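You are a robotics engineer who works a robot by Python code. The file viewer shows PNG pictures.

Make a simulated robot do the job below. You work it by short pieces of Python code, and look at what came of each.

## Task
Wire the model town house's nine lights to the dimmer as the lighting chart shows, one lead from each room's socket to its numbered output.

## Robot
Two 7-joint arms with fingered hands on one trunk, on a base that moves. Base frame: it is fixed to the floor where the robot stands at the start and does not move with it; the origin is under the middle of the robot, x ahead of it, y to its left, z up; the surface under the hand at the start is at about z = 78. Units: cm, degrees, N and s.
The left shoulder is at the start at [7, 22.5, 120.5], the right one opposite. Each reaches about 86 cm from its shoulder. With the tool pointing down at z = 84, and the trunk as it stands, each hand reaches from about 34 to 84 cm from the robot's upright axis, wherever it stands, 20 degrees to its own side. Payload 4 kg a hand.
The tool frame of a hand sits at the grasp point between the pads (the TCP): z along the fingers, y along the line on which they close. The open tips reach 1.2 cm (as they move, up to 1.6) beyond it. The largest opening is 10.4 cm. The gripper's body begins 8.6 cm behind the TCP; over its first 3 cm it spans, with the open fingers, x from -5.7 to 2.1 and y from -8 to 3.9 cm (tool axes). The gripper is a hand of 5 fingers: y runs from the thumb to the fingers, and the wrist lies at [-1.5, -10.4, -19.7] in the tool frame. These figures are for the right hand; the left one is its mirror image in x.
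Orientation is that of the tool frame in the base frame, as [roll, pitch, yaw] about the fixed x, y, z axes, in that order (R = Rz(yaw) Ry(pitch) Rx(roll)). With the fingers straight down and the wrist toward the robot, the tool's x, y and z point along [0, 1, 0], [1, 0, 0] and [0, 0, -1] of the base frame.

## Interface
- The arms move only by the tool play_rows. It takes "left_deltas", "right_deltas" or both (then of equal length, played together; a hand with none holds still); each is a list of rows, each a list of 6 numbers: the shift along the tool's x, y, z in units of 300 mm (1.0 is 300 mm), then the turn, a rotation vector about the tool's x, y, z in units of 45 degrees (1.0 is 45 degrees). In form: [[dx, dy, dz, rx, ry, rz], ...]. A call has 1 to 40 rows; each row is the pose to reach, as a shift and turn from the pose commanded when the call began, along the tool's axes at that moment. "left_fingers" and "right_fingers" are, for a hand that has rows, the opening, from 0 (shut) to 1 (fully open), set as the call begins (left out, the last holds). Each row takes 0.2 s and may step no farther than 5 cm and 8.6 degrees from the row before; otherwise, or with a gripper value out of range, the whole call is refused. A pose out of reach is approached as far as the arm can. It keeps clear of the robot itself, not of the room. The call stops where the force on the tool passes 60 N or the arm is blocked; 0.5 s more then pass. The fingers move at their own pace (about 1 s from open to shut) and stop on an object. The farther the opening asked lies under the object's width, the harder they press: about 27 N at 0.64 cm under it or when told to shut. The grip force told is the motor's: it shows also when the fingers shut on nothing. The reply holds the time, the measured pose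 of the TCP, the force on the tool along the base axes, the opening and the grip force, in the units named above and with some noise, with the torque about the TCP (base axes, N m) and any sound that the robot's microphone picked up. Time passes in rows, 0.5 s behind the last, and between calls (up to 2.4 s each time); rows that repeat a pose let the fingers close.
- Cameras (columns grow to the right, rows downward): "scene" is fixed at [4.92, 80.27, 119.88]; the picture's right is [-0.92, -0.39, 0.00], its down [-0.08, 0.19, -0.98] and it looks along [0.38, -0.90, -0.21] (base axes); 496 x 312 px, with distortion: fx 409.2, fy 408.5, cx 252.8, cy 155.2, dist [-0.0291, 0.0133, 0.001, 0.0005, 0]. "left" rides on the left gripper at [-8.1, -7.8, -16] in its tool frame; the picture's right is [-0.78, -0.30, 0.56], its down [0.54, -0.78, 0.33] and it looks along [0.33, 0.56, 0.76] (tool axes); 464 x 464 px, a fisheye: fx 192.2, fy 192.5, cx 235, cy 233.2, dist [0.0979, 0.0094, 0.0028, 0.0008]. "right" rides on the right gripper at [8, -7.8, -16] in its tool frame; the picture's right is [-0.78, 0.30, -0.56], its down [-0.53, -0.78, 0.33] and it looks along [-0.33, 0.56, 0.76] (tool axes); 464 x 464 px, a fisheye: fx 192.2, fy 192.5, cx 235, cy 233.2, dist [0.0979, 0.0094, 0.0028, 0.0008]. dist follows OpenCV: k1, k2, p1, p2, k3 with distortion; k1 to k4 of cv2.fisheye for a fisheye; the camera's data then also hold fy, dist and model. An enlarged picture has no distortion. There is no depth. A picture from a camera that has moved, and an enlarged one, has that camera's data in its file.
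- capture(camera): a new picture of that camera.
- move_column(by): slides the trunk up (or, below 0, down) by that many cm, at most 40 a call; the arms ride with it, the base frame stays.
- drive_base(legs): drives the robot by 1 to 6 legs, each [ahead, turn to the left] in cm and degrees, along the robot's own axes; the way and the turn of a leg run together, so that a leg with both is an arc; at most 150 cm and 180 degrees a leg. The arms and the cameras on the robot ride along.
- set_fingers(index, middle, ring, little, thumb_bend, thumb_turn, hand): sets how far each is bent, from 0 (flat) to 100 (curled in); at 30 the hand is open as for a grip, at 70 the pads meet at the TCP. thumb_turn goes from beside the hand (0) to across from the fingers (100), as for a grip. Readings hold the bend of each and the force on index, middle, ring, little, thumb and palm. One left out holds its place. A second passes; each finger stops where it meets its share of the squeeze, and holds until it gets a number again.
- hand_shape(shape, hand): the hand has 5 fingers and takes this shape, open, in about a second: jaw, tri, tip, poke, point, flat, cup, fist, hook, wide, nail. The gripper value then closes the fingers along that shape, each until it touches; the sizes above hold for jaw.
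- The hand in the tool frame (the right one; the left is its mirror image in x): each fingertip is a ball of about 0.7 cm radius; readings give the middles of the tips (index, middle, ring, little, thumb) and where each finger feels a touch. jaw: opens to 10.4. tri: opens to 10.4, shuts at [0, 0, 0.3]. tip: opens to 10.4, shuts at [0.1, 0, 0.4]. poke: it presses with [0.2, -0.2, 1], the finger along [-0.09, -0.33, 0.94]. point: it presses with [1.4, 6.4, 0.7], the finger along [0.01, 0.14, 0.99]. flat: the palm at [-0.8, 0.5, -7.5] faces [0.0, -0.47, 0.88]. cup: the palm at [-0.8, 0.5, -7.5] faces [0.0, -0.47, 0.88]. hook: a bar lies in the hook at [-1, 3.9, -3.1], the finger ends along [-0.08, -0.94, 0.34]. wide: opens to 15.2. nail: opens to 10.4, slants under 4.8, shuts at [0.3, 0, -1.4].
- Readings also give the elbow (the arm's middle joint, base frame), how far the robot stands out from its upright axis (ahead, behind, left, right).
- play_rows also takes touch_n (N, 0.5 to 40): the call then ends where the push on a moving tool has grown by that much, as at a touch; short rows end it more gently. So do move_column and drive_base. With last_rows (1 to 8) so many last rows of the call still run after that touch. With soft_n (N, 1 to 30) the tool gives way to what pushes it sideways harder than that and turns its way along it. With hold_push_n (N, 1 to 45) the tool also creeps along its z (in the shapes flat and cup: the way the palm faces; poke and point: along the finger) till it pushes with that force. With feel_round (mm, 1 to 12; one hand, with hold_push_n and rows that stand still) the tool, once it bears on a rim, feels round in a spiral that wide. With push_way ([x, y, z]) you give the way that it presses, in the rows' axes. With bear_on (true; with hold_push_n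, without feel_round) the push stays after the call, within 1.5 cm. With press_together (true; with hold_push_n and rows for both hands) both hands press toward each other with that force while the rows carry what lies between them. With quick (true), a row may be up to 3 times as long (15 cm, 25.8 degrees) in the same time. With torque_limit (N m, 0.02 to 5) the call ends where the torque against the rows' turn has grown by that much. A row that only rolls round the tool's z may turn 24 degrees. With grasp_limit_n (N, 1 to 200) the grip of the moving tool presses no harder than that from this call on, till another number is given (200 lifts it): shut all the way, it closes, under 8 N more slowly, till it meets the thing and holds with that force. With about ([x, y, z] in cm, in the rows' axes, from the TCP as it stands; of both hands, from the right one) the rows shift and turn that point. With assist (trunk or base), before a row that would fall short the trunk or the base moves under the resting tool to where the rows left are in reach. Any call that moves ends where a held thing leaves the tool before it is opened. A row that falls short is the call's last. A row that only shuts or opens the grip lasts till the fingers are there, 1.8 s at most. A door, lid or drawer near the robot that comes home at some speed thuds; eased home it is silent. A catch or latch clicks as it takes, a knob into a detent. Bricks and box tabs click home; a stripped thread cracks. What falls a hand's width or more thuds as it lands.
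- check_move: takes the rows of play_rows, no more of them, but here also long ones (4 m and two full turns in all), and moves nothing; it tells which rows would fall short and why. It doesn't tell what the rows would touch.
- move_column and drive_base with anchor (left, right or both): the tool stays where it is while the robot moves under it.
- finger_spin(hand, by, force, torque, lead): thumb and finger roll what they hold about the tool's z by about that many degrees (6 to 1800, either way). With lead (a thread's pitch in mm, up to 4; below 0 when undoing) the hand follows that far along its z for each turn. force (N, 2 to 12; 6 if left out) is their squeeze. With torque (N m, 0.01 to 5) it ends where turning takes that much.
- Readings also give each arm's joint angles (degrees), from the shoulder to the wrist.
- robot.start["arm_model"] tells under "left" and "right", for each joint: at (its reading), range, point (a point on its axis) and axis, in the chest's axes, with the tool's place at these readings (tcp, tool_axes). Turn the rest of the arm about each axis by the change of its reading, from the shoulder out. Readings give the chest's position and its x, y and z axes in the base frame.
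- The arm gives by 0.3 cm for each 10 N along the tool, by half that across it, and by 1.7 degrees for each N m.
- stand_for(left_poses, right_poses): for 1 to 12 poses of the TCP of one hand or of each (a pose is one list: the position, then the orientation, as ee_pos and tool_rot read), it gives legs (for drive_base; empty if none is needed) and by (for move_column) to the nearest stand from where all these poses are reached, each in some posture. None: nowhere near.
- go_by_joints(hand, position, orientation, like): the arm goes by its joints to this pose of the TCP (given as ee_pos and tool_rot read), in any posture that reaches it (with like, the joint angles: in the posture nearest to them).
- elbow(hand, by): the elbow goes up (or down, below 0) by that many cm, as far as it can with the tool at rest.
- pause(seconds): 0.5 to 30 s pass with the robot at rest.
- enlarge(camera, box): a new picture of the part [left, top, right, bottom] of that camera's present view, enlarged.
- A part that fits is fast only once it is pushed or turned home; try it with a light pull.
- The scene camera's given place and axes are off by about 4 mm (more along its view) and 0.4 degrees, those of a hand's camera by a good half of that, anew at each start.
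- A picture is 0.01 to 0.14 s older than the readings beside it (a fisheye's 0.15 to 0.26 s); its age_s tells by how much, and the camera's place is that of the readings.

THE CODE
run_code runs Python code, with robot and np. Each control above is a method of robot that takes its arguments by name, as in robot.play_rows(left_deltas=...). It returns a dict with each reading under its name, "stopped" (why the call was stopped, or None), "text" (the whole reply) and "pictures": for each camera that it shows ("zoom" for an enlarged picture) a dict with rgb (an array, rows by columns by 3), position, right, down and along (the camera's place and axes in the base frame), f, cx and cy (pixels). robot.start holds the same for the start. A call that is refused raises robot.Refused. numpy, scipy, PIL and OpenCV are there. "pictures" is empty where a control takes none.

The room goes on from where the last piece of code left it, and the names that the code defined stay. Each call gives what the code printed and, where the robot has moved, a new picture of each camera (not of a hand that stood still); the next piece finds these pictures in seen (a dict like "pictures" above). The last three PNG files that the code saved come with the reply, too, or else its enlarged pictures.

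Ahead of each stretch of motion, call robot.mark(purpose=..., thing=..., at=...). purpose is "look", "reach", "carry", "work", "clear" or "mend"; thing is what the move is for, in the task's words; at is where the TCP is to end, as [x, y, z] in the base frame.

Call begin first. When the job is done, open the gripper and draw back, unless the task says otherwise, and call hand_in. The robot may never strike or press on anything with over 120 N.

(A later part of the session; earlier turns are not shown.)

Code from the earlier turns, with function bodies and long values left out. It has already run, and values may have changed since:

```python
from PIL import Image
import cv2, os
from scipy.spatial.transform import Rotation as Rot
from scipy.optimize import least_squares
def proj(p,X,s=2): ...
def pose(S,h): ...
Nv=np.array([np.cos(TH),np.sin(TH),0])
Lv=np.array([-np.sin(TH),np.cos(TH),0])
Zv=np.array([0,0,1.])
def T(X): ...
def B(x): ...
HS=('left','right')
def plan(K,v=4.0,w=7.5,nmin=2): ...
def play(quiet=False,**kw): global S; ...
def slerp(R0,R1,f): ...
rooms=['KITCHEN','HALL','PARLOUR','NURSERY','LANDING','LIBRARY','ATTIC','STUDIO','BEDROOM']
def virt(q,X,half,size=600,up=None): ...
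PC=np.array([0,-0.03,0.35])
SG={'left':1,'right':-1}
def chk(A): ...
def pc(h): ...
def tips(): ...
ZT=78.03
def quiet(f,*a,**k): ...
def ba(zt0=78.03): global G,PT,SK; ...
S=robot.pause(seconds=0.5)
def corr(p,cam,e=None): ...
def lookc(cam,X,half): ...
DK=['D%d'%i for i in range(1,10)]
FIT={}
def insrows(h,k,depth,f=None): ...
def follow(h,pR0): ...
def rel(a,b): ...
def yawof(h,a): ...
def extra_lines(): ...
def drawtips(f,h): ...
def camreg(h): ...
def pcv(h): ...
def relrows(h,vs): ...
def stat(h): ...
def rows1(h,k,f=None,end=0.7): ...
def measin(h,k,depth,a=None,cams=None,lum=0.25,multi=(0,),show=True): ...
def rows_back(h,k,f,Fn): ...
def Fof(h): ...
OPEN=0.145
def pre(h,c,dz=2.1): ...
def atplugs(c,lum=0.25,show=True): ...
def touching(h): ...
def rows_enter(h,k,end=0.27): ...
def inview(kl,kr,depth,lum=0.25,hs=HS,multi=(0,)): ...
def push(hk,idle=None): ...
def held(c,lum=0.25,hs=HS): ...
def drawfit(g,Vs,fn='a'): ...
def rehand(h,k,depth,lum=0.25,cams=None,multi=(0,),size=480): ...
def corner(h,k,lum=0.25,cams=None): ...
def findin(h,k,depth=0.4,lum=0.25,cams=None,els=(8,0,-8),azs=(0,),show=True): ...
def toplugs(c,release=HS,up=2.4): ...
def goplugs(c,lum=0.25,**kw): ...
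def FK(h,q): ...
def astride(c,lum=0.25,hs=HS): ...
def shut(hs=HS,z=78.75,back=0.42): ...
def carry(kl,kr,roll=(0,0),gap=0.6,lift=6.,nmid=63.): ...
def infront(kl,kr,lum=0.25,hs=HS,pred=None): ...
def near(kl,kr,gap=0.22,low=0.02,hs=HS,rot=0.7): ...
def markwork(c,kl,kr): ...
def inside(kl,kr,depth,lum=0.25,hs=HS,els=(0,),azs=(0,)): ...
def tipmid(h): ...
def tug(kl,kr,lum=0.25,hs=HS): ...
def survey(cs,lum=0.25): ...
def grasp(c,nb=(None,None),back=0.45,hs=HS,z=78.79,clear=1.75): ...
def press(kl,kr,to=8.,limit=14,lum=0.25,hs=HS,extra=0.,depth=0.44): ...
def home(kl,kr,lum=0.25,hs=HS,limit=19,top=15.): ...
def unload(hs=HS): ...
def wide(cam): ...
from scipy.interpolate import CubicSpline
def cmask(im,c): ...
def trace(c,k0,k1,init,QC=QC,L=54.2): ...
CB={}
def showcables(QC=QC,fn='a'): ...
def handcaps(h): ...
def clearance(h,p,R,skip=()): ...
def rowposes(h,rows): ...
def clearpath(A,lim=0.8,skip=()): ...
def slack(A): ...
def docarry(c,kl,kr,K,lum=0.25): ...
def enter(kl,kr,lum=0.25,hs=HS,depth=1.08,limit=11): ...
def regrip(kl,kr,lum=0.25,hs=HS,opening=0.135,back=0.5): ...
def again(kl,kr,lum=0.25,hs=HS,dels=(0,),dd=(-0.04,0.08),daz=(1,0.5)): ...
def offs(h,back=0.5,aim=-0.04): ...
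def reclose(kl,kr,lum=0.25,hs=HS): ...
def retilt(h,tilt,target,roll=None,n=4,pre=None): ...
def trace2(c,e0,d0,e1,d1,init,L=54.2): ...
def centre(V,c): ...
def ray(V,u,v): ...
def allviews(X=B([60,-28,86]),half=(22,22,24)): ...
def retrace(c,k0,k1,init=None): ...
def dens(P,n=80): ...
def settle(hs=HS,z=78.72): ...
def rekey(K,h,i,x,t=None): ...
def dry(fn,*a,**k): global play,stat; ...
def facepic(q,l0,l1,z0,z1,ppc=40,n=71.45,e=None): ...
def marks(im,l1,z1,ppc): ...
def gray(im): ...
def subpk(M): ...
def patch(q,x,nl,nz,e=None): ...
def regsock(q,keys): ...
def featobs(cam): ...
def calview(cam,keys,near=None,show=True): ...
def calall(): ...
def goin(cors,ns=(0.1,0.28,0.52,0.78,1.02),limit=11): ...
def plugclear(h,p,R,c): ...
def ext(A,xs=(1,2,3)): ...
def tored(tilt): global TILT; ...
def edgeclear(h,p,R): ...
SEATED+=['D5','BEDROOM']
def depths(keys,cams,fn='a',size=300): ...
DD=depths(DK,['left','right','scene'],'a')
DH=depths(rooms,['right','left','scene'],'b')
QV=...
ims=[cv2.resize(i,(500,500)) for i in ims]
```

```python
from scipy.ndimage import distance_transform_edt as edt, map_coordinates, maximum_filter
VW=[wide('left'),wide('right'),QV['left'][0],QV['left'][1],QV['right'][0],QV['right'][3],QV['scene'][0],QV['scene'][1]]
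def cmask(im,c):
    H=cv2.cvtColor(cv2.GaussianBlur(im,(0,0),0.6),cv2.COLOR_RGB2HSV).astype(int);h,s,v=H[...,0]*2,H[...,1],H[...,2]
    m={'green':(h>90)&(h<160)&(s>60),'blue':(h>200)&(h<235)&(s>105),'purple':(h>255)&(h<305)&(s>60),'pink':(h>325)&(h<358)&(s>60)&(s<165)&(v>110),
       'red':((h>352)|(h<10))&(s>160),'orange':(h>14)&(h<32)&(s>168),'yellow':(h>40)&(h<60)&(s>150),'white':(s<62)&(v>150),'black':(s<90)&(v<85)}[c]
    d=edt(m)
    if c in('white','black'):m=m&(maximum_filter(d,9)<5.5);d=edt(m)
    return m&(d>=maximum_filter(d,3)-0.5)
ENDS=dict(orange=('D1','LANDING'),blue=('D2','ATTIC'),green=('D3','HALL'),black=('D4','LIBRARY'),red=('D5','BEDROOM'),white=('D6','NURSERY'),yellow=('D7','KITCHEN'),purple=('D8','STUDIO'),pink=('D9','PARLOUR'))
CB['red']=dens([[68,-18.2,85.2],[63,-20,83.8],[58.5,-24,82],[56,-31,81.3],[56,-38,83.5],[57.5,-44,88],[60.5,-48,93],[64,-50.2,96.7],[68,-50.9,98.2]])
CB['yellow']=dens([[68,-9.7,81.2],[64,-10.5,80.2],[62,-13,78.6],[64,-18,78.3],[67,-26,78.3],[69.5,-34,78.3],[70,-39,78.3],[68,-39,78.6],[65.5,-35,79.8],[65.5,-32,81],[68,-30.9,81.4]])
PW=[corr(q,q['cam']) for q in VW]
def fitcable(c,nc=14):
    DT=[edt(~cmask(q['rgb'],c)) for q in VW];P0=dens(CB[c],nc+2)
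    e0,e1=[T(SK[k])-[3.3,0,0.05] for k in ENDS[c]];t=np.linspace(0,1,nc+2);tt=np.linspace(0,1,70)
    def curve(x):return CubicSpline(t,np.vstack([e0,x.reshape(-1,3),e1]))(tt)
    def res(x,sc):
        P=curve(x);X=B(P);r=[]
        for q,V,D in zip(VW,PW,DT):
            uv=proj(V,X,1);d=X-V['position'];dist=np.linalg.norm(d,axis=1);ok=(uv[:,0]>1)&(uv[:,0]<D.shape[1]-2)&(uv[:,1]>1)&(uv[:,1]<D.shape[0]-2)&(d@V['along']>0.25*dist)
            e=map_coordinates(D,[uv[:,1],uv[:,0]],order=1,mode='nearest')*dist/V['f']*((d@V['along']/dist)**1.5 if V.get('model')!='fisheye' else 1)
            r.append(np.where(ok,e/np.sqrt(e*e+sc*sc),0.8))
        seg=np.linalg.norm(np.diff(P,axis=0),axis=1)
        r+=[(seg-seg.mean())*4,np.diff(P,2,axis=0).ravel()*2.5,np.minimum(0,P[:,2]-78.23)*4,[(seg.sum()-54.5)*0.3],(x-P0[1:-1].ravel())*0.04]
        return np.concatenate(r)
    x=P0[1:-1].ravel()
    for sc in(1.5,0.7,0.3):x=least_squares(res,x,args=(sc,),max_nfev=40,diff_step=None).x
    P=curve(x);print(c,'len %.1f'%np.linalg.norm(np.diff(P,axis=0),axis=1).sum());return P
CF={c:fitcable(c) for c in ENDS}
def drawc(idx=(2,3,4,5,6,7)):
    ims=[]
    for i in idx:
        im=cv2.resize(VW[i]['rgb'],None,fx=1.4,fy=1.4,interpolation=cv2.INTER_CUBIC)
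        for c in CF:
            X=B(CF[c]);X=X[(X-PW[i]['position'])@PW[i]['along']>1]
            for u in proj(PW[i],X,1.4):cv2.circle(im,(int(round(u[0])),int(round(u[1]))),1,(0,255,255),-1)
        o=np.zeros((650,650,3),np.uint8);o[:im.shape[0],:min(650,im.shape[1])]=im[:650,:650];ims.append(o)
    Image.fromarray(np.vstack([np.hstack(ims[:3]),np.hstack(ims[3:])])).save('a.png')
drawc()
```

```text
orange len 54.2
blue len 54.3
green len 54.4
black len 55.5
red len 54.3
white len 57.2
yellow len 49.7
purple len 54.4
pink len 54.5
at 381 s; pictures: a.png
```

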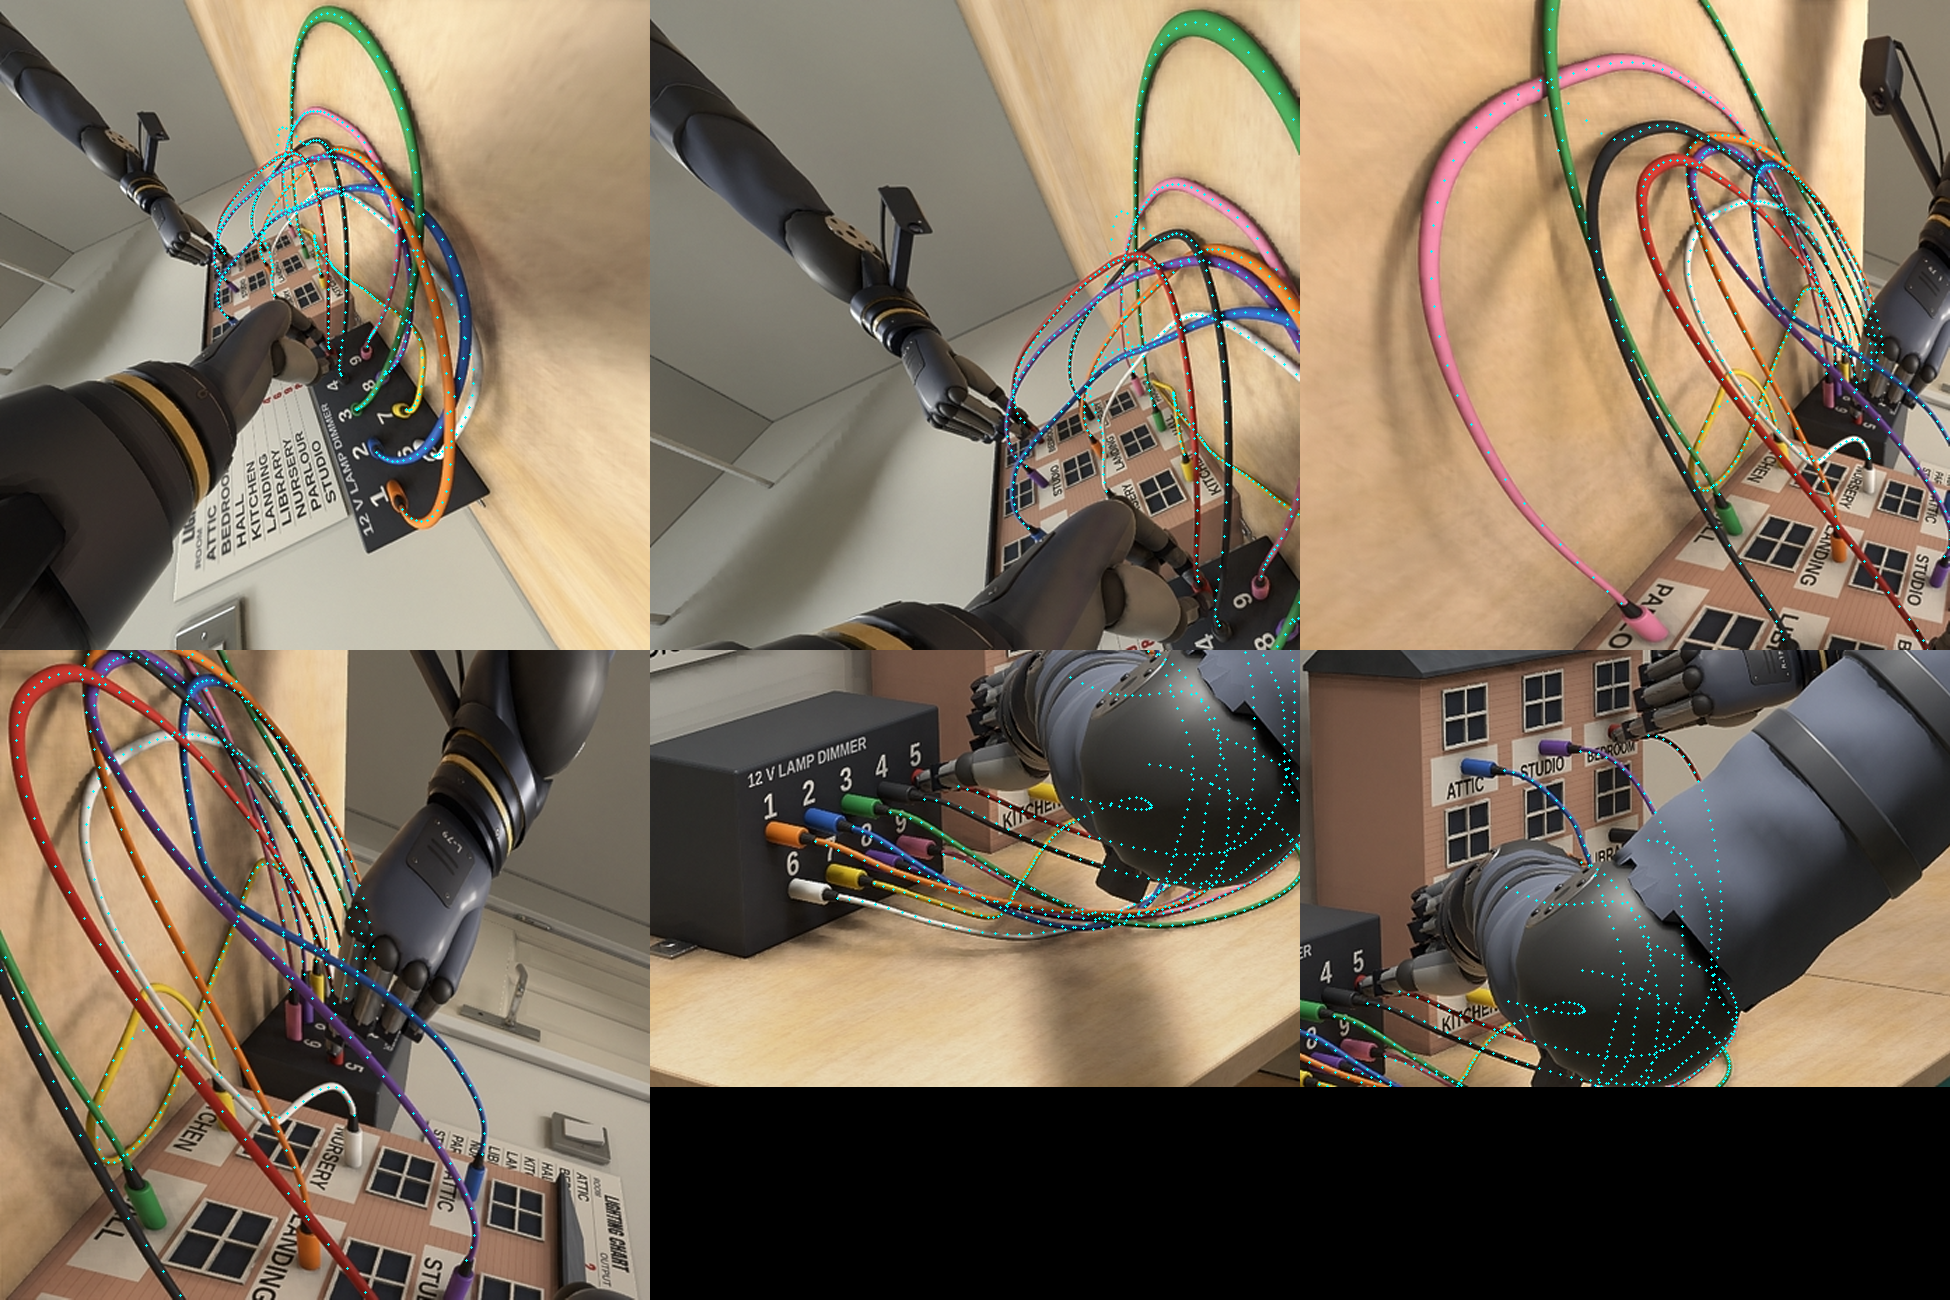

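```python
CB['black']=dens([[68,-14.83,85.2],[63.5,-16,83.8],[58.5,-19.5,81.3],[56,-25,79.8],[55.3,-32,79.5],[56.2,-39,81],[58.5,-45,84.3],[62,-49,87.7],[65,-50.4,89.3],[68,-50.9,89.8]]);CF['black']=fitcable('black',nc=9)
for c in CF:CB[c]=dens(CF[c],110)
for c in CF:print(c,np.round(CF[c][[0,3,6,9,13,18,26,35,44,51,56,60,63,66,69]],1).tolist())
TIP=np.array([1.4,6.3,0.]);MCP=np.array([0.7,3.1,-7.9])
def pointcaps():
    C=[(TIP,(1.3,6.0,-1.7),0.75),((1.3,6.0,-1.7),(1.1,5.5,-4.0),0.9),((1.1,5.5,-4.0),MCP,1.0),((-1,-0.3,-2.1),(0,-2.5,-3),0.9),((0,-2.5,-3),(0,-3.8,-6),1.0),((0,-3.8,-6),(-0.5,-4.5,-10),1.6)]
    for x,pip,mcp in((-1.1,(3.2,-3.3),(3.2,-8.1)),(-2.8,(3.1,-3.8),(2.9,-8.5)),(-4.4,(2.7,-5.0),(2.4,-9.0))):
        C+=[((x,)+pip,(x,)+mcp,1.0),((x,)+pip,(x,pip[0]-2.8,pip[1]),0.9),((x,)+mcp,(-1.5+0.5*(x+1.5),-4.5,-14.5),1.4)]
    C+=[(MCP,(-0.4,-4.5,-14.5),1.4),((-1.5,-6,-15.5),(-1.5,-12,-21.5),3.6),((8,-7.8,-16),(8.5,-8.6,-17.2),1.9),((8,-7.8,-16),(1,-9,-18.5),0.7)]
    return C
PCAPS=pointcaps()
def mir(h):return np.array([1. if h=='right' else -1.,1,1])
def pointR(h,al,ph,ps):
    """finger chord 'al' deg off the plug axis, coming from side ph (0 above, >0 from the hand's own side); ps turns the hand about the chord"""
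    u=np.cos(np.radians(ph))*Zv+np.sin(np.radians(ph))*SG[h]*Lv;d=np.cos(np.radians(al))*Nv-np.sin(np.radians(al))*u
    w=-(np.sin(np.radians(al))*Nv+np.cos(np.radians(al))*u);w=Rot.from_rotvec(d*np.radians(ps)*(1 if h=='right' else -1)).apply(w)
    dt=(TIP-MCP)*mir(h);dt/=np.linalg.norm(dt);wt=mir(h)*[1,0,0];wt=wt-dt*(wt@dt);wt/=np.linalg.norm(wt)
    return np.array([d,w,np.cross(d,w)]).T@np.array([dt,wt,np.cross(dt,wt)]),u,d
def obstacles(k):
    P=[];r=[];nm=[]
    for c in CB:
        Q=B(CB[c])
        if k in ENDS[c]:Q=Q[np.linalg.norm(Q-SK[k],axis=1)>4.2]
        P.append(Q);r+=[0.2]*len(Q);nm+=[c]*len(Q)
    for kk in SK:
        if kk==k:continue
        P.append(SK[kk]-np.outer([0.5,1,1.5,1.9,2.5,3.0],Nv));r+=[0.58]*4+[0.36,0.3];nm+=[kk]*6
    return np.vstack(P),np.array(r),nm
def pclear(h,p,R,ob,caps=None,full=False):
    P,r0,nm=ob;Q=((P-p)@R)*mir(h);best=(9,'',0);al=[]
    for i,(a,b,r) in enumerate(caps or PCAPS):
        a=np.array(a,float);b=np.array(b,float);t=np.clip((Q-a)@(b-a)/((b-a)@(b-a)),0,1);d=np.linalg.norm(Q-a-t[:,None]*(b-a),axis=1)-r-r0;j=d.argmin();al.append((round(float(d[j]),2),nm[j],i))
        for x in(a,b):
            x=T(p+R@(x*mir(h)));al+=[(round(float(x[2]-r-ZT-0.5),2),'table',i),(round(float(71.0-x[0]-r),2),'face',i)]
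    return sorted(al)[:3] if full else min(al)
def tipat(k,u,dep,rho=1.0,back=0.56):return SK[k]+Nv*(dep-3.3-back)+u*rho
DEP={**DD,**DH}
def search(h,k,als=(20,26,32,38),phs=range(-45,91,15),pss=range(-60,61,15),top=4):
    ob=obstacles(k);L=[]
    for al in als:
        for ph in phs:
            for ps in pss:
                R,u,d=pointR(h,al,ph,ps);x=tipat(k,u,DEP[k]);c=min(pclear(h,x+s-R@(TIP*mir(h)),R,ob) for s in(Nv*0.4,-d*1.5,-d*4))
                L.append((min(c[0],0.8)-0.02*(al-20)-0.003*abs(ph+ps)-0.003*abs(ps),al,ph,ps,c))
    L.sort(key=lambda x:-x[0]);print(h,k,[x[1:] for x in L[:top]]);return L
SR={}
for h,k in[('left',k) for k in('D8','D7','D6','D2','D1','KITCHEN','NURSERY','ATTIC')]+[('right',k) for k in('PARLOUR','HALL','KITCHEN','NURSERY','ATTIC')]:SR[h,k]=search(h,k)
```

```text
black len 55.9
orange [[68.1, -4.6, 85.2], [65.7, -4.9, 84.6], [63.5, -5.8, 83.8], [61.6, -7.1, 82.9], [59.5, -9.2, 81.8], [57.5, -12.1, 80.7], [55.4, -17.3, 79.2], [54.6, -23.9, 78.4], [55.9, -30.5, 78.9], [58.0, -34.9, 81.6], [60.1, -37.5, 84.4], [62.2, -39.0, 86.5], [63.9, -39.8, 88.0], [65.8, -40.5, 89.2], [68.1, -40.9, 89.8]]
blue [[68.1, -8.0, 85.2], [65.9, -7.8, 84.6], [63.7, -8.0, 83.8], [61.6, -8.6, 82.7], [59.1, -10.1, 81.1], [56.7, -12.9, 79.6], [55.5, -18.9, 78.6], [56.7, -25.3, 80.0], [59.0, -31.6, 83.0], [60.4, -32.3, 88.3], [61.5, -31.7, 91.9], [62.7, -31.7, 94.5], [64.2, -31.5, 96.3], [66.0, -31.2, 97.6], [68.2, -30.9, 98.2]]
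green [[68.1, -11.4, 85.2], [65.7, -11.4, 84.9], [63.5, -11.6, 84.0], [61.5, -12.1, 82.9], [59.1, -13.3, 81.4], [56.4, -15.3, 79.6], [52.6, -19.9, 78.3], [50.4, -26.3, 78.3], [51.4, -33.0, 78.3], [54.1, -37.1, 78.5], [57.4, -39.6, 79.2], [60.7, -40.8, 79.9], [63.2, -41.2, 80.6], [65.7, -41.3, 81.2], [68.1, -40.9, 81.4]]
black [[68.1, -14.8, 85.2], [65.6, -13.7, 85.7], [63.4, -14.0, 85.2], [61.5, -15.2, 84.0], [59.4, -17.6, 82.2], [57.3, -20.7, 80.6], [55.0, -25.9, 78.8], [55.0, -32.9, 78.2], [56.7, -39.9, 80.0], [58.7, -44.2, 82.8], [60.4, -46.9, 85.0], [62.1, -48.8, 87.0], [63.7, -49.9, 88.3], [65.7, -50.6, 89.3], [68.1, -50.9, 89.8]]
red [[68.1, -18.2, 85.2], [66.0, -18.4, 84.8], [63.7, -19.0, 84.0], [61.7, -19.9, 83.1], [59.8, -21.7, 82.1], [57.5, -24.6, 80.9], [55.5, -30.3, 79.7], [55.7, -36.7, 80.7], [57.3, -42.5, 84.1], [59.2, -46.2, 88.3], [60.9, -48.2, 91.7], [62.5, -49.6, 94.4], [64.1, -50.3, 96.3], [66.0, -50.7, 97.7], [68.1, -50.9, 98.2]]
white [[68.1, -6.3, 81.2], [65.9, -7.0, 81.0], [63.6, -8.0, 80.4], [61.6, -9.2, 79.7], [59.4, -11.2, 79.1], [57.9, -15.0, 78.5], [57.1, -21.5, 78.3], [57.6, -28.5, 78.3], [60.1, -35.3, 80.3], [61.3, -39.5, 84.2], [63.9, -39.9, 87.3], [65.6, -36.9, 87.7], [65.8, -34.2, 88.1], [66.3, -32.0, 88.9], [68.2, -30.9, 89.8]]
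yellow [[68.1, -9.7, 81.2], [66.0, -9.9, 80.9], [64.0, -10.9, 80.2], [62.7, -12.4, 79.4], [62.6, -14.6, 78.6], [63.9, -17.9, 78.6], [66.4, -22.9, 78.2], [68.9, -28.8, 78.4], [70.8, -34.8, 78.2], [69.1, -39.6, 79.0], [66.3, -38.2, 79.3], [65.0, -35.5, 79.8], [65.1, -33.1, 80.5], [66.1, -31.3, 81.1], [68.2, -30.9, 81.4]]
purple [[68.1, -13.1, 81.2], [65.8, -13.0, 80.8], [63.6, -13.2, 80.3], [61.5, -14.0, 79.7], [58.9, -15.7, 79.0], [56.6, -18.8, 78.4], [55.2, -24.7, 78.2], [55.7, -31.6, 80.0], [57.2, -37.0, 84.1], [58.8, -39.4, 88.6], [60.4, -40.4, 92.2], [62.1, -40.9, 94.9], [63.8, -40.9, 96.7], [65.8, -40.8, 97.9], [68.1, -40.9, 98.2]]
pink [[68.1, -16.5, 81.2], [65.9, -16.6, 80.8], [63.6, -16.0, 80.8], [61.4, -15.7, 80.5], [58.7, -16.7, 79.4], [55.8, -19.0, 78.6], [53.7, -24.3, 78.2], [53.2, -30.7, 78.3], [54.3, -37.8, 78.2], [56.2, -43.3, 78.5], [58.3, -46.9, 79.2], [60.7, -49.0, 79.8], [63.0, -50.0, 80.3], [65.6, -50.5, 80.8], [68.1, -50.9, 81.4]]
left D8 [(32, -45, 0, (0.47, 'black', 15)), (38, -45, 0, (0.59, 'black', 6)), (32, -45, -15, (0.47, 'black', 2)), (38, -45, -15, (0.49, 'red', 9))]
left D7 [(20, 15, -30, (0.16, 'blue', 2)), (26, 15, -15, (0.14, 'blue', 6)), (26, 15, -30, (0.22, 'blue', 0)), (20, 0, -45, (0.21, 'green', 2))]
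left D6 [(20, 0, 0, (-0.25, 'blue', 2)), (32, -45, 0, (0.12, 'blue', 0)), (32, -45, 15, (0.12, 'blue', 0)), (32, -45, 30, (0.12, 'blue', 0))]
left D2 [(20, 0, 0, (0.76, 'blue', 1)), (20, -15, 15, (0.84, 'blue', 0)), (20, -15, 0, (0.76, 'blue', 1)), (20, -30, 30, (0.84, 'blue', 0))]
left D1 [(20, -15, 15, (0.76, 'orange', 1)), (20, 0, 0, (0.7, 'orange', 1)), (20, 0, 15, (0.79, 'orange', 1)), (26, 0, 0, (0.86, 'orange', 1))]
left KITCHEN [(26, 15, 0, (0.72, 'yellow', 0)), (32, 15, 0, (0.81, 'yellow', 0)), (32, 15, -15, (0.77, 'yellow', 0)), (26, 15, -15, (0.63, 'yellow', 1))]
left NURSERY [(20, 45, -15, (0.85, 'white', 1)), (20, 45, 0, (0.94, 'white', 1)), (20, 30, 0, (0.72, 'blue', 2)), (20, 45, -30, (0.76, 'white', 1))]
left ATTIC [(26, 0, 0, (0.83, 'blue', 1)), (20, -15, 15, (0.71, 'blue', 1)), (20, 0, 0, (0.66, 'blue', 1)), (20, 0, 15, (0.75, 'blue', 1))]
right PARLOUR [(26, 15, -15, (0.84, 'pink', 1)), (26, 15, 0, (0.92, 'pink', 1)), (26, 30, -30, (0.77, 'pink', 1)), (20, 0, 0, (0.53, 'black', 8))]
right HALL [(20, 0, 15, (-0.72, 'white', 1)), (20, 15, -30, (-0.81, 'black', 5)), (26, 15, -30, (-0.71, 'black', 5)), (20, 15, -15, (-0.93, 'red', 15))]
right KITCHEN [(32, -45, -30, (0.64, 'yellow', 1)), (38, -45, -30, (0.75, 'yellow', 0)), (26, -45, -30, (0.47, 'yellow', 1)), (20, -45, -30, (0.3, 'yellow', 1))]
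right NURSERY [(20, -45, -30, (0.71, 'white', 1)), (26, -45, -30, (0.89, 'white', 1)), (26, -45, -45, (0.82, 'white', 1)), (32, -45, -30, (1.06, 'white', 1))]
right ATTIC [(20, -15, 15, (0.78, 'blue', 0)), (20, -30, 30, (0.79, 'blue', 0)), (20, -30, 15, (0.79, 'blue', 0)), (20, 0, 0, (0.7, 'blue', 1))]
at 381 s; pictures: none, as the robot has not moved
```

```python
CB['black']=dens([[68.1,-14.83,85.2],[65.8,-15.0,84.75],[63.5,-15.6,83.9],[61.5,-16.6,82.9],[59.4,-18.4,81.7],[57.3,-21.2,80.4],[55.0,-26.5,78.8],[55.0,-32.9,78.3],[56.7,-39.9,80.0],[58.7,-44.2,82.8],[60.4,-46.9,85.0],[62.1,-48.8,87.0],[63.7,-49.9,88.3],[65.7,-50.6,89.3],[68.1,-50.9,89.8]],110)
for h,k in[('left',k) for k in('D2','D1','D6','D7','D8')]:
    ob=obstacles(k);out=[]
    for o in((22,0,0),(26,0,0),(30,0,0),(26,-15,0),(26,10,-10),(26,0,-15),(30,-20,0)):
        R,u,d=pointR(h,*o);x=tipat(k,u,DEP[k]);out.append((o,min(pclear(h,x+s-R@(TIP*mir(h)),R,ob) for s in(Nv*0.4,-d*1.5,-d*4))))
    print(k,out)
ORI={'D2':(22,0,0),'PARLOUR':(25,12,-5)}
def prepose(h,k,dist):
    R,u,d=pointR(h,*ORI[k]);return tipat(k,u,DEP[k])-d*dist-R@(TIP*mir(h)),R
K={}
for h,k in zip(HS,('D2','PARLOUR')):
    c0=T(pc(h));R0=pose(S,h)[1];p1,R1=prepose(h,k,3.0);e=T(p1+R1@PC)
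    def kk(t,x,w):R=slerp(R0,R1,w);return (t,B(x)-R@PC,R)
    if h=='left':K[h]=[kk(0.14,c0+[-0.45,0,0.1],0),kk(0.36,c0+[-3.0,0.3,2.5],0.06),kk(0.7,[63.5,-9.5,89.2],0.6),kk(1,e+[-0.1,0,0],1)]
    else:K[h]=[kk(0.14,c0+[-1.0,0,0.0],0),kk(0.36,c0+[-3.7,-1.6,1.6],0.05),kk(0.66,[63,-57.5,93.5],0.5),kk(1,e+[-0.6,0,0],1)]
    print(h,e.round(1))
A=plan(K,v=3.6,w=8.3);chk(A);clearpath(A,0.8,skip=('D5','BEDROOM'))
for h,k in zip(HS,('D5','BEDROOM')):
  for j,(p,R) in enumerate(rowposes(h,A[h+'_deltas'])):
    c=clearance(h,p,R);print(h,j+1,T(p+R@PC).round(1),{n:round(float(v[0]),2) for n,v in c.items() if v[0]<0.8})
```

```text
D2 [((22, 0, 0), (0.81, 'blue', 1)), ((26, 0, 0), (0.92, 'blue', 0)), ((30, 0, 0), (0.98, 'blue', 0)), ((26, -15, 0), (0.93, 'blue', 0)), ((26, 10, -10), (0.85, 'blue', 1)), ((26, 0, -15), (0.83, 'blue', 1)), ((30, -20, 0), (0.99, 'blue', 0))]
D1 [((22, 0, 0), (0.75, 'orange', 1)), ((26, 0, 0), (0.86, 'orange', 1)), ((30, 0, 0), (0.94, 'orange', 0)), ((26, -15, 0), (0.83, 'orange', 1)), ((26, 10, -10), (0.82, 'orange', 1)), ((26, 0, -15), (0.78, 'orange', 1)), ((30, -20, 0), (0.91, 'orange', 0))]
D6 [((22, 0, 0), (-0.28, 'blue', 2)), ((26, 0, 0), (-0.37, 'blue', 2)), ((30, 0, 0), (-0.43, 'blue', 2)), ((26, -15, 0), (-1.03, 'blue', 2)), ((26, 10, -10), (-0.45, 'orange', 0)), ((26, 0, -15), (-0.3, 'blue', 2)), ((30, -20, 0), (-0.95, 'blue', 1))]
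D7 [((22, 0, 0), (-0.07, 'green', 2)), ((26, 0, 0), (-0.11, 'green', 2)), ((30, 0, 0), (-0.17, 'green', 2)), ((26, -15, 0), (-0.84, 'green', 1)), ((26, 10, -10), (0.15, 'blue', 6)), ((26, 0, -15), (-0.04, 'green', 2)), ((30, -20, 0), (-1.13, 'green', 2))]
D8 [((22, 0, 0), (-0.2, 'green', 6)), ((26, 0, 0), (-0.05, 'green', 6)), ((30, 0, 0), (0.07, 'black', 2)), ((26, -15, 0), (-0.39, 'black', 2)), ((26, 10, -10), (-0.1, 'green', 6)), ((26, 0, -15), (0.28, 'black', 2)), ((30, -20, 0), (-0.78, 'black', 2))]
left [64.1 -2.  89.3]
right [ 64.5 -57.6  84.9]
11 rows; every row is in reach
left {'black': (0.7, 'part', 4, 'row', 1), 'red': (0.6, 'part', 3, 'row', 2), 'D4': (0.5, 'part', 4, 'row', 1)}
right {'red': (0.4, 'part', 0, 'row', 2)}
left 1 [ 69.7 -18.3  85.4] {'black': 0.75, 'red': 0.73, 'D4': 0.52, 'D5': -0.16}
left 2 [ 69.2 -18.3  85.8] {'red': 0.63, 'D4': 0.77, 'D5': -0.04}
left 3 [ 68.1 -18.2  87. ] {'D5': 0.75}
left 4 [ 66.9 -18.   87.9] {}
left 5 [ 65.8 -16.7  88.4] {}
left 6 [ 64.6 -14.2  88.8] {}
left 7 [ 63.8 -11.3  89.1] {}
left 8 [63.5 -8.8 89.2] {}
left 9 [63.6 -5.8 89.3] {}
left 10 [63.9 -3.2 89.3] {}
left 11 [64.  -2.  89.3] {}
right 1 [ 69.6 -51.   98.4] {'BEDROOM': -0.1}
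right 2 [ 68.8 -51.2  98.8] {'red': 0.45, 'BEDROOM': -0.07}
right 3 [ 67.4 -51.8  99.6] {'red': 0.68, 'BEDROOM': 0.6}
right 4 [ 66.5 -52.7 100.1] {}
right 5 [ 65.6 -54.1  99. ] {}
right 6 [ 64.3 -56.   96.6] {}
right 7 [ 63.2 -57.3  94. ] {}
right 8 [ 62.7 -57.7  91.7] {}
right 9 [ 63.  -57.7  88.7] {}
right 10 [ 63.6 -57.7  86. ] {}
right 11 [ 63.9 -57.6  84.9] {}
at 381 s; pictures: scene
```

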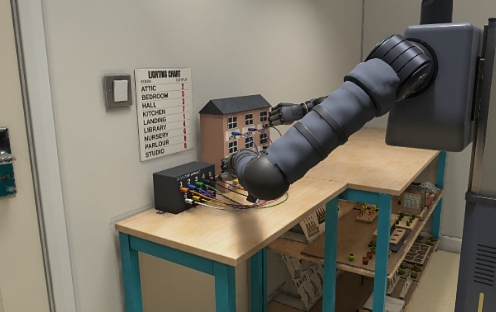

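```python
for h in HS:K[h]=[(t,)+k[1:] for t,k in zip((0.2,0.42,0.72,1),K[h])]
A=plan(K,v=3.4,w=8.3)
if chk(A):
    robot.mark(purpose='reach',thing='plugs that stand 1-2 mm short: output 2 and Parlour',at=K['left'][-1][1].tolist())
    play(quiet=True,**A,left_fingers=OPEN,right_fingers=OPEN)
    for h in HS:stat(h);print(S[h+'_joint angles'])
```

```text
12 rows; every row is in reach
None pc [64.09 -1.7  89.06] F [0.21 0.54 0.6 ] [0.1, 0.0] [] [[0.08, 1.41, 0.39], [-0.05, -1.53, 0.18]] []
[15.2, 52.6, -40.6, 114.1, -13.2, -33.4, -18.2]
None pc [ 64.47 -57.75  84.97] F [-0.3   0.56  0.  ] [0.0, 0.0] [] [[0.09, 1.5, 0.38], [-0.03, -1.64, 0.32]] []
[18.5, 54.1, -41.5, 98.8, 4.2, -10.1, -26.4]
at 384 s; pictures: scene, right, left
```

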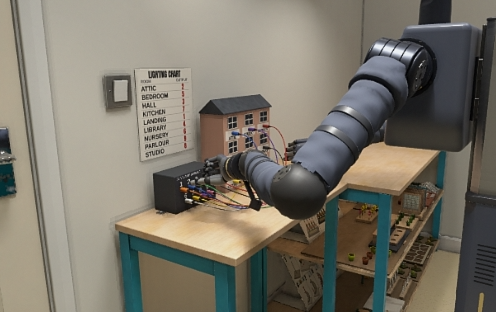

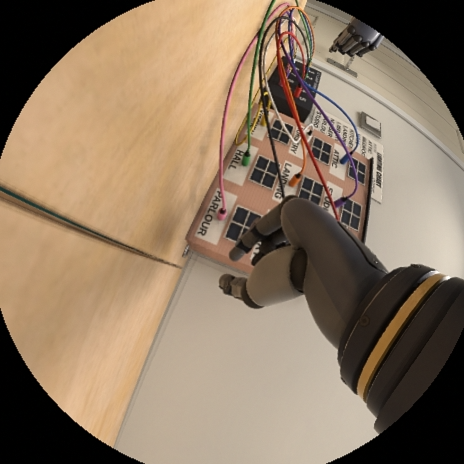

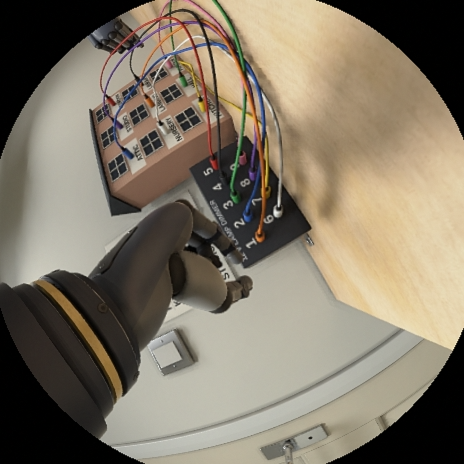

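```python
for h in HS:S=robot.hand_shape(shape='point',hand=h)
for h in HS:print(h,S[h+'_shape'],S[h+'_bend'],S[h+'_fingertips'],S[h+'_touch'],T(S[h+'_wrist_force']))
calall()
def tipv(h):
    o,M=camreg(h);R=pose(S,h)[1];return pcv(h)+R@(np.array(S[h+'_fingertips'][0])-PC)
ims=[]
for cam,h in(('left','left'),('scene','left'),('right','left'),('right','right'),('scene','right'),('left','right')):
    p,R=pose(S,h);p=pcv(h)-R@PC;X=p+R@(mir(h)*[0.5,3.5,-2.5]);q=lookc(cam,X,9);V=virt(q,X,7,560);im=V['rgb'].copy()
    for a,b,r in PCAPS[:12]:
        u=proj(V,np.array([p+R@(mir(h)*a),p+R@(mir(h)*b)]),1).round().astype(int);cv2.line(im,tuple(u[0].tolist()),tuple(u[1].tolist()),(0,255,255),1)
    for x in S[h+'_fingertips']:
        u=proj(V,p+R@x,1).round().astype(int);cv2.circle(im,tuple(u.tolist()),int(0.7*40),(255,0,255),1)
    ims.append(im)
Image.fromarray(np.vstack([np.hstack(ims[:3]),np.hstack(ims[3:])])).save('a.png')
```

```text
Traceback (most recent call last):
  File "code286", line 2, in <module>
    for h in HS:print(h,S[h+'_shape'],S[h+'_bend'],S[h+'_fingertips'],S[h+'_touch'],T(S[h+'_wrist_force']))
                                                                      ~^^^^^^^^^^^^
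KeyError: 'left_touch'
at 387 s; pictures: scene, right, left
```

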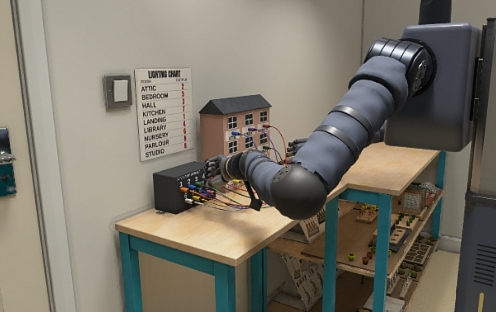

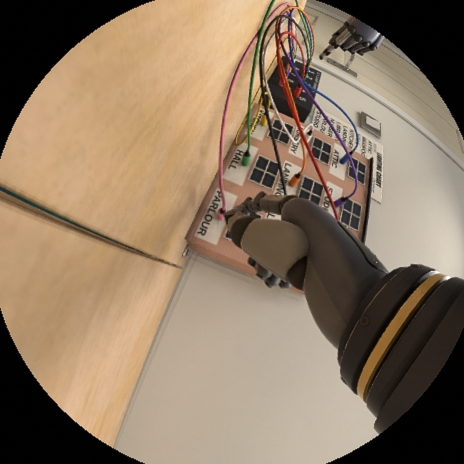

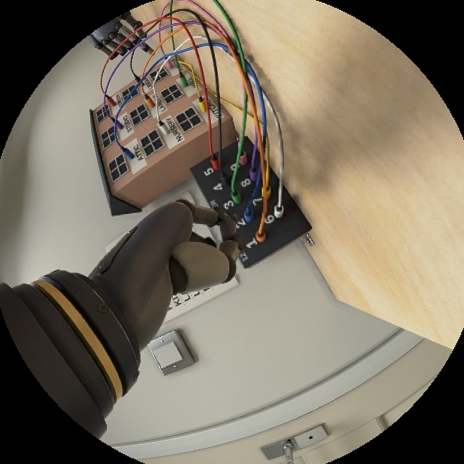

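```python
for h in HS:print(h,S[h+'_shape'],S[h+'_bend'],S[h+'_fingertips'],T(S[h+'_wrist_force']))
calall()
def tipv(h):
    R=pose(S,h)[1];return pcv(h)+R@(np.array(S[h+'_fingertips'][0])-PC)
ims=[]
for cam,h in(('left','left'),('scene','left'),('right','left'),('right','right'),('scene','right'),('left','right')):
    p,R=pose(S,h);p=pcv(h)-R@PC;X=p+R@(mir(h)*[0.5,3.5,-2.5]);q=lookc(cam,X,9);V=virt(q,X,7,560);im=V['rgb'].copy()
    for a,b,r in PCAPS[:12]:
        u=proj(V,np.array([p+R@(mir(h)*a),p+R@(mir(h)*b)]),1).round().astype(int);cv2.line(im,tuple(u[0].tolist()),tuple(u[1].tolist()),(0,255,255),1)
    for x in S[h+'_fingertips']:
        u=proj(V,p+R@x,1).round().astype(int);cv2.circle(im,tuple(u.tolist()),int(0.7*40),(255,0,255),1)
    ims.append(im)
Image.fromarray(np.vstack([np.hstack(ims[:3]),np.hstack(ims[3:])])).save('a.png')
```

```text
left point [29.0, 100.0, 100.0, 100.0, 99.0, 87.0] [[-1.31, 5.95, 0.28], [0.97, -0.74, -5.76], [2.51, -1.03, -6.3], [3.67, -1.05, -6.73], [-1.81, 3.13, -2.71]] [ 0.2   0.03 -0.4 ]
right point [29.0, 97.0, 98.0, 96.0, 100.0, 58.0] [[1.31, 6.26, -0.01], [-0.86, -0.74, -5.2], [-2.48, -0.96, -6.0], [-3.83, -0.98, -6.15], [1.8, 3.33, -2.71]] [-0.12  0.08 -0.5 ]
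scene D1(-0.01,-0.03) D2(-0.00,-0.03) D3(-0.00,-0.03) D4(-0.00,-0.02) D6(-0.02,-0.01) top(-0.00,-0.04) top(-0.00,-0.04) top(0.00,-0.04) top(0.00,-0.03) ATTI(0.05,-0.07) STUD(0.06,-0.03) STUD(0.05,-0.03) res 0.2 [-0.02  0.01 -0.04  0.02  0.01  0.03]
left D1(0.07,0.05) D3(0.06,0.03) D4(0.06,0.03) D5(0.06,0.02) D6(0.07,0.04) D7(0.08,0.03) D8(0.07,0.03) NURS(0.11,-0.04) NURS(0.12,-0.04) NURS(0.13,-0.05) LAND(0.17,-0.05) LIBR(0.29,-0.08) LIBR(0.30,-0.08) ATTI(0.08,-0.05) ATTI(0.09,-0.05) STUD(0.16,-0.07) STUD(0.16,-0.08) STUD(0.17,-0.09) BEDR(0.24,-0.11) BEDR(0.26,-0.11) res 0.3 [ 0.04  0.02  0.03  0.17 -0.07 -0.18]
right D1(0.42,0.04) D2(0.40,0.04) D5(0.31,0.04) D8(0.36,0.02) top(0.42,0.05) top(0.40,0.05) top(0.38,0.05) HALL(0.11,-0.04) PARL(0.06,-0.05) PARL(0.05,-0.05) PARL(0.04,-0.04) LAND(0.13,0.01) ATTI(0.20,0.06) ATTI(0.18,0.06) res 0.2 [ 0.04  0.01  0.12 -0.08 -0.06 -0.05]
at 387 s; pictures: a.png
```

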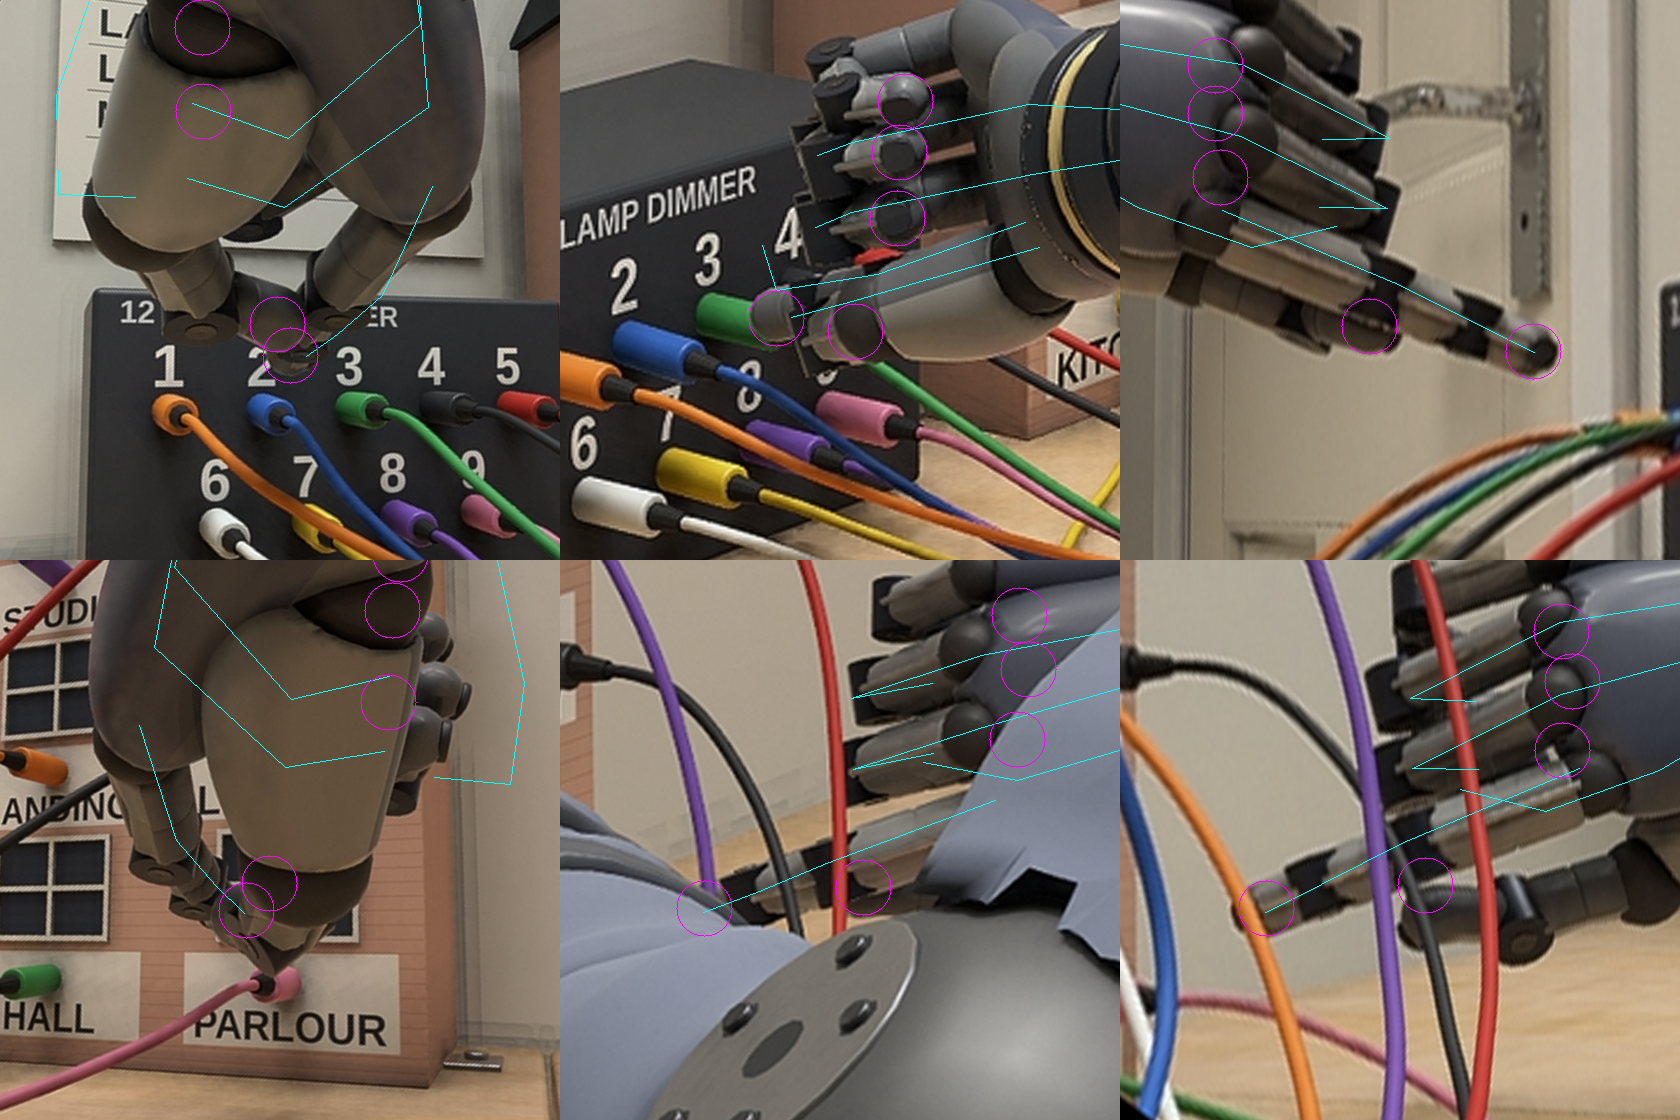

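```python
PCAPS[:6]=[((1.31,6.1,0.1),(1.35,6.1,-1.9),0.75),((1.35,6.1,-1.9),(1.35,5.4,-4.2),0.9),((1.35,5.4,-4.2),(1.3,3.1,-7.9),1.0),((1.8,3.2,-2.7),(1.9,1.4,-4.0),0.85),((1.9,1.4,-4.0),(1.5,-1.2,-6.5),1.0),((1.5,-1.2,-6.5),(-0.3,-4.0,-10.5),1.6)]
PF={}
def plugnow(k,cams,lum=None):
    keep=dict(FIT);lum=lum or(0.6 if k in('D4','LIBRARY','D6','NURSERY') else 0.25)
    f=findin('right',k,(DEP[k],min(1.0,DEP[k]+0.1)),lum,cams=cams,els=(0,),show=False);FIT.update(keep);PF[k]=f;a=T(f['a'])
    print(k,'depth %.2f az %.1f el %.1f'%(f['depth'],np.degrees(np.arctan2(a[1],a[0])),np.degrees(np.arcsin(a[2]))),f['n']);return f
def contact(h,k,rho=1.0,back=0.56):
    f=PF[k];u=pointR(h,*ORI[k])[1];u=u-f['a']*(u@f['a']);u/=np.linalg.norm(u);return f['c']-f['a']*(1.15+back)+u*rho,u
def fingercaps(S_,h):
    p,R=pose(S_,h);p=pcv(h)-R@PC;return [(p+R@(mir(h)*a),p+R@(mir(h)*b),r) for a,b,r in PCAPS[:9]]
plugnow('D2',['left','scene','right']);plugnow('PARLOUR',['right','left'])
kw={}
for h,k in zip(HS,('D2','PARLOUR')):
    x,u=contact(h,k);d=T(x-0.35*Nv+0.05*u-tipv(h));print(h,d);kw[h+'_deltas']=relrows(h,[d*0.45,d*0.85,d])
robot.mark(purpose='work',thing='press the blue plug home in output 2 and the pink plug in the Parlour socket',at=(pose(S,'left')[0]+contact('left','D2')[0]-tipv('left')).tolist())
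play(quiet=True,**kw)
def pstat(h):
    print(h,S['stopped'],'tip',T(tipv(h)).round(2),'F',T(S.get(h+'_mean force',S[h+'_wrist_force'])),S[h+'_finger forces'],S[h+'_fingertips'][0],[(i,x) for i,x in enumerate(S.get(h+'_touch') or []) if x],extra_lines())
def tipviews(pairs,half=2.6):
    quiet(calall);rows=[]
    for h,k in pairs:
        x,u=contact(h,k);d=tipv(h)-x;print(h,k,'tip - contact: n %.2f radial %.2f tangential %.2f'%(d@Nv,d@u,d@np.cross(Nv,u)));ims=[]
        for cam in(h,'scene','right' if h=='left' else 'left'):
            X=SK[k]-2.2*Nv+0.4*u;q=lookc(cam,X,half*1.3);V=virt(q,X,half,440);im=V['rgb'].copy();cv2.circle(im,tuple((proj(V,tipv(h),1)*16).round().astype(int).tolist()),int(16*0.7*220/half),(255,0,255),1,cv2.LINE_AA,4);ims.append(im)
        rows.append(np.hstack(ims))
    Image.fromarray(np.vstack(rows)).save('a.png')
quiet(calall)
for h in HS:pstat(h)
tipviews([('left','D2'),('right','PARLOUR')])
```

```text
D2 depth 0.92 az 0.3 el 4.1 [55, 51, 26]
PARLOUR depth 0.89 az -0.7 el -2.7 [46, 35]
left [ 2.44 -0.66 -1.  ]
right [ 2.43  0.38 -1.33]
left None tip [68.11 -8.   86.21] F [0.31 0.56 0.3 ] [0.0, 0.0, 0.0, 0.0, 0.1, 0.0] [-1.31, 5.95, 0.28] [] []
right None tip [ 67.91 -51.05  82.46] F [-0.61  0.    0.1 ] [0.5, 0.0, 0.0, 0.0, 0.0, 0.1] [1.31, 6.26, -0.01] [(0, [1.86, 6.48, 0.31])] []
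left D2 tip - contact: n -0.34 radial 0.21 tangential -0.01
right PARLOUR tip - contact: n -0.59 radial -0.14 tangential -0.01
at 388 s; pictures: scene, right, left, a.png
```

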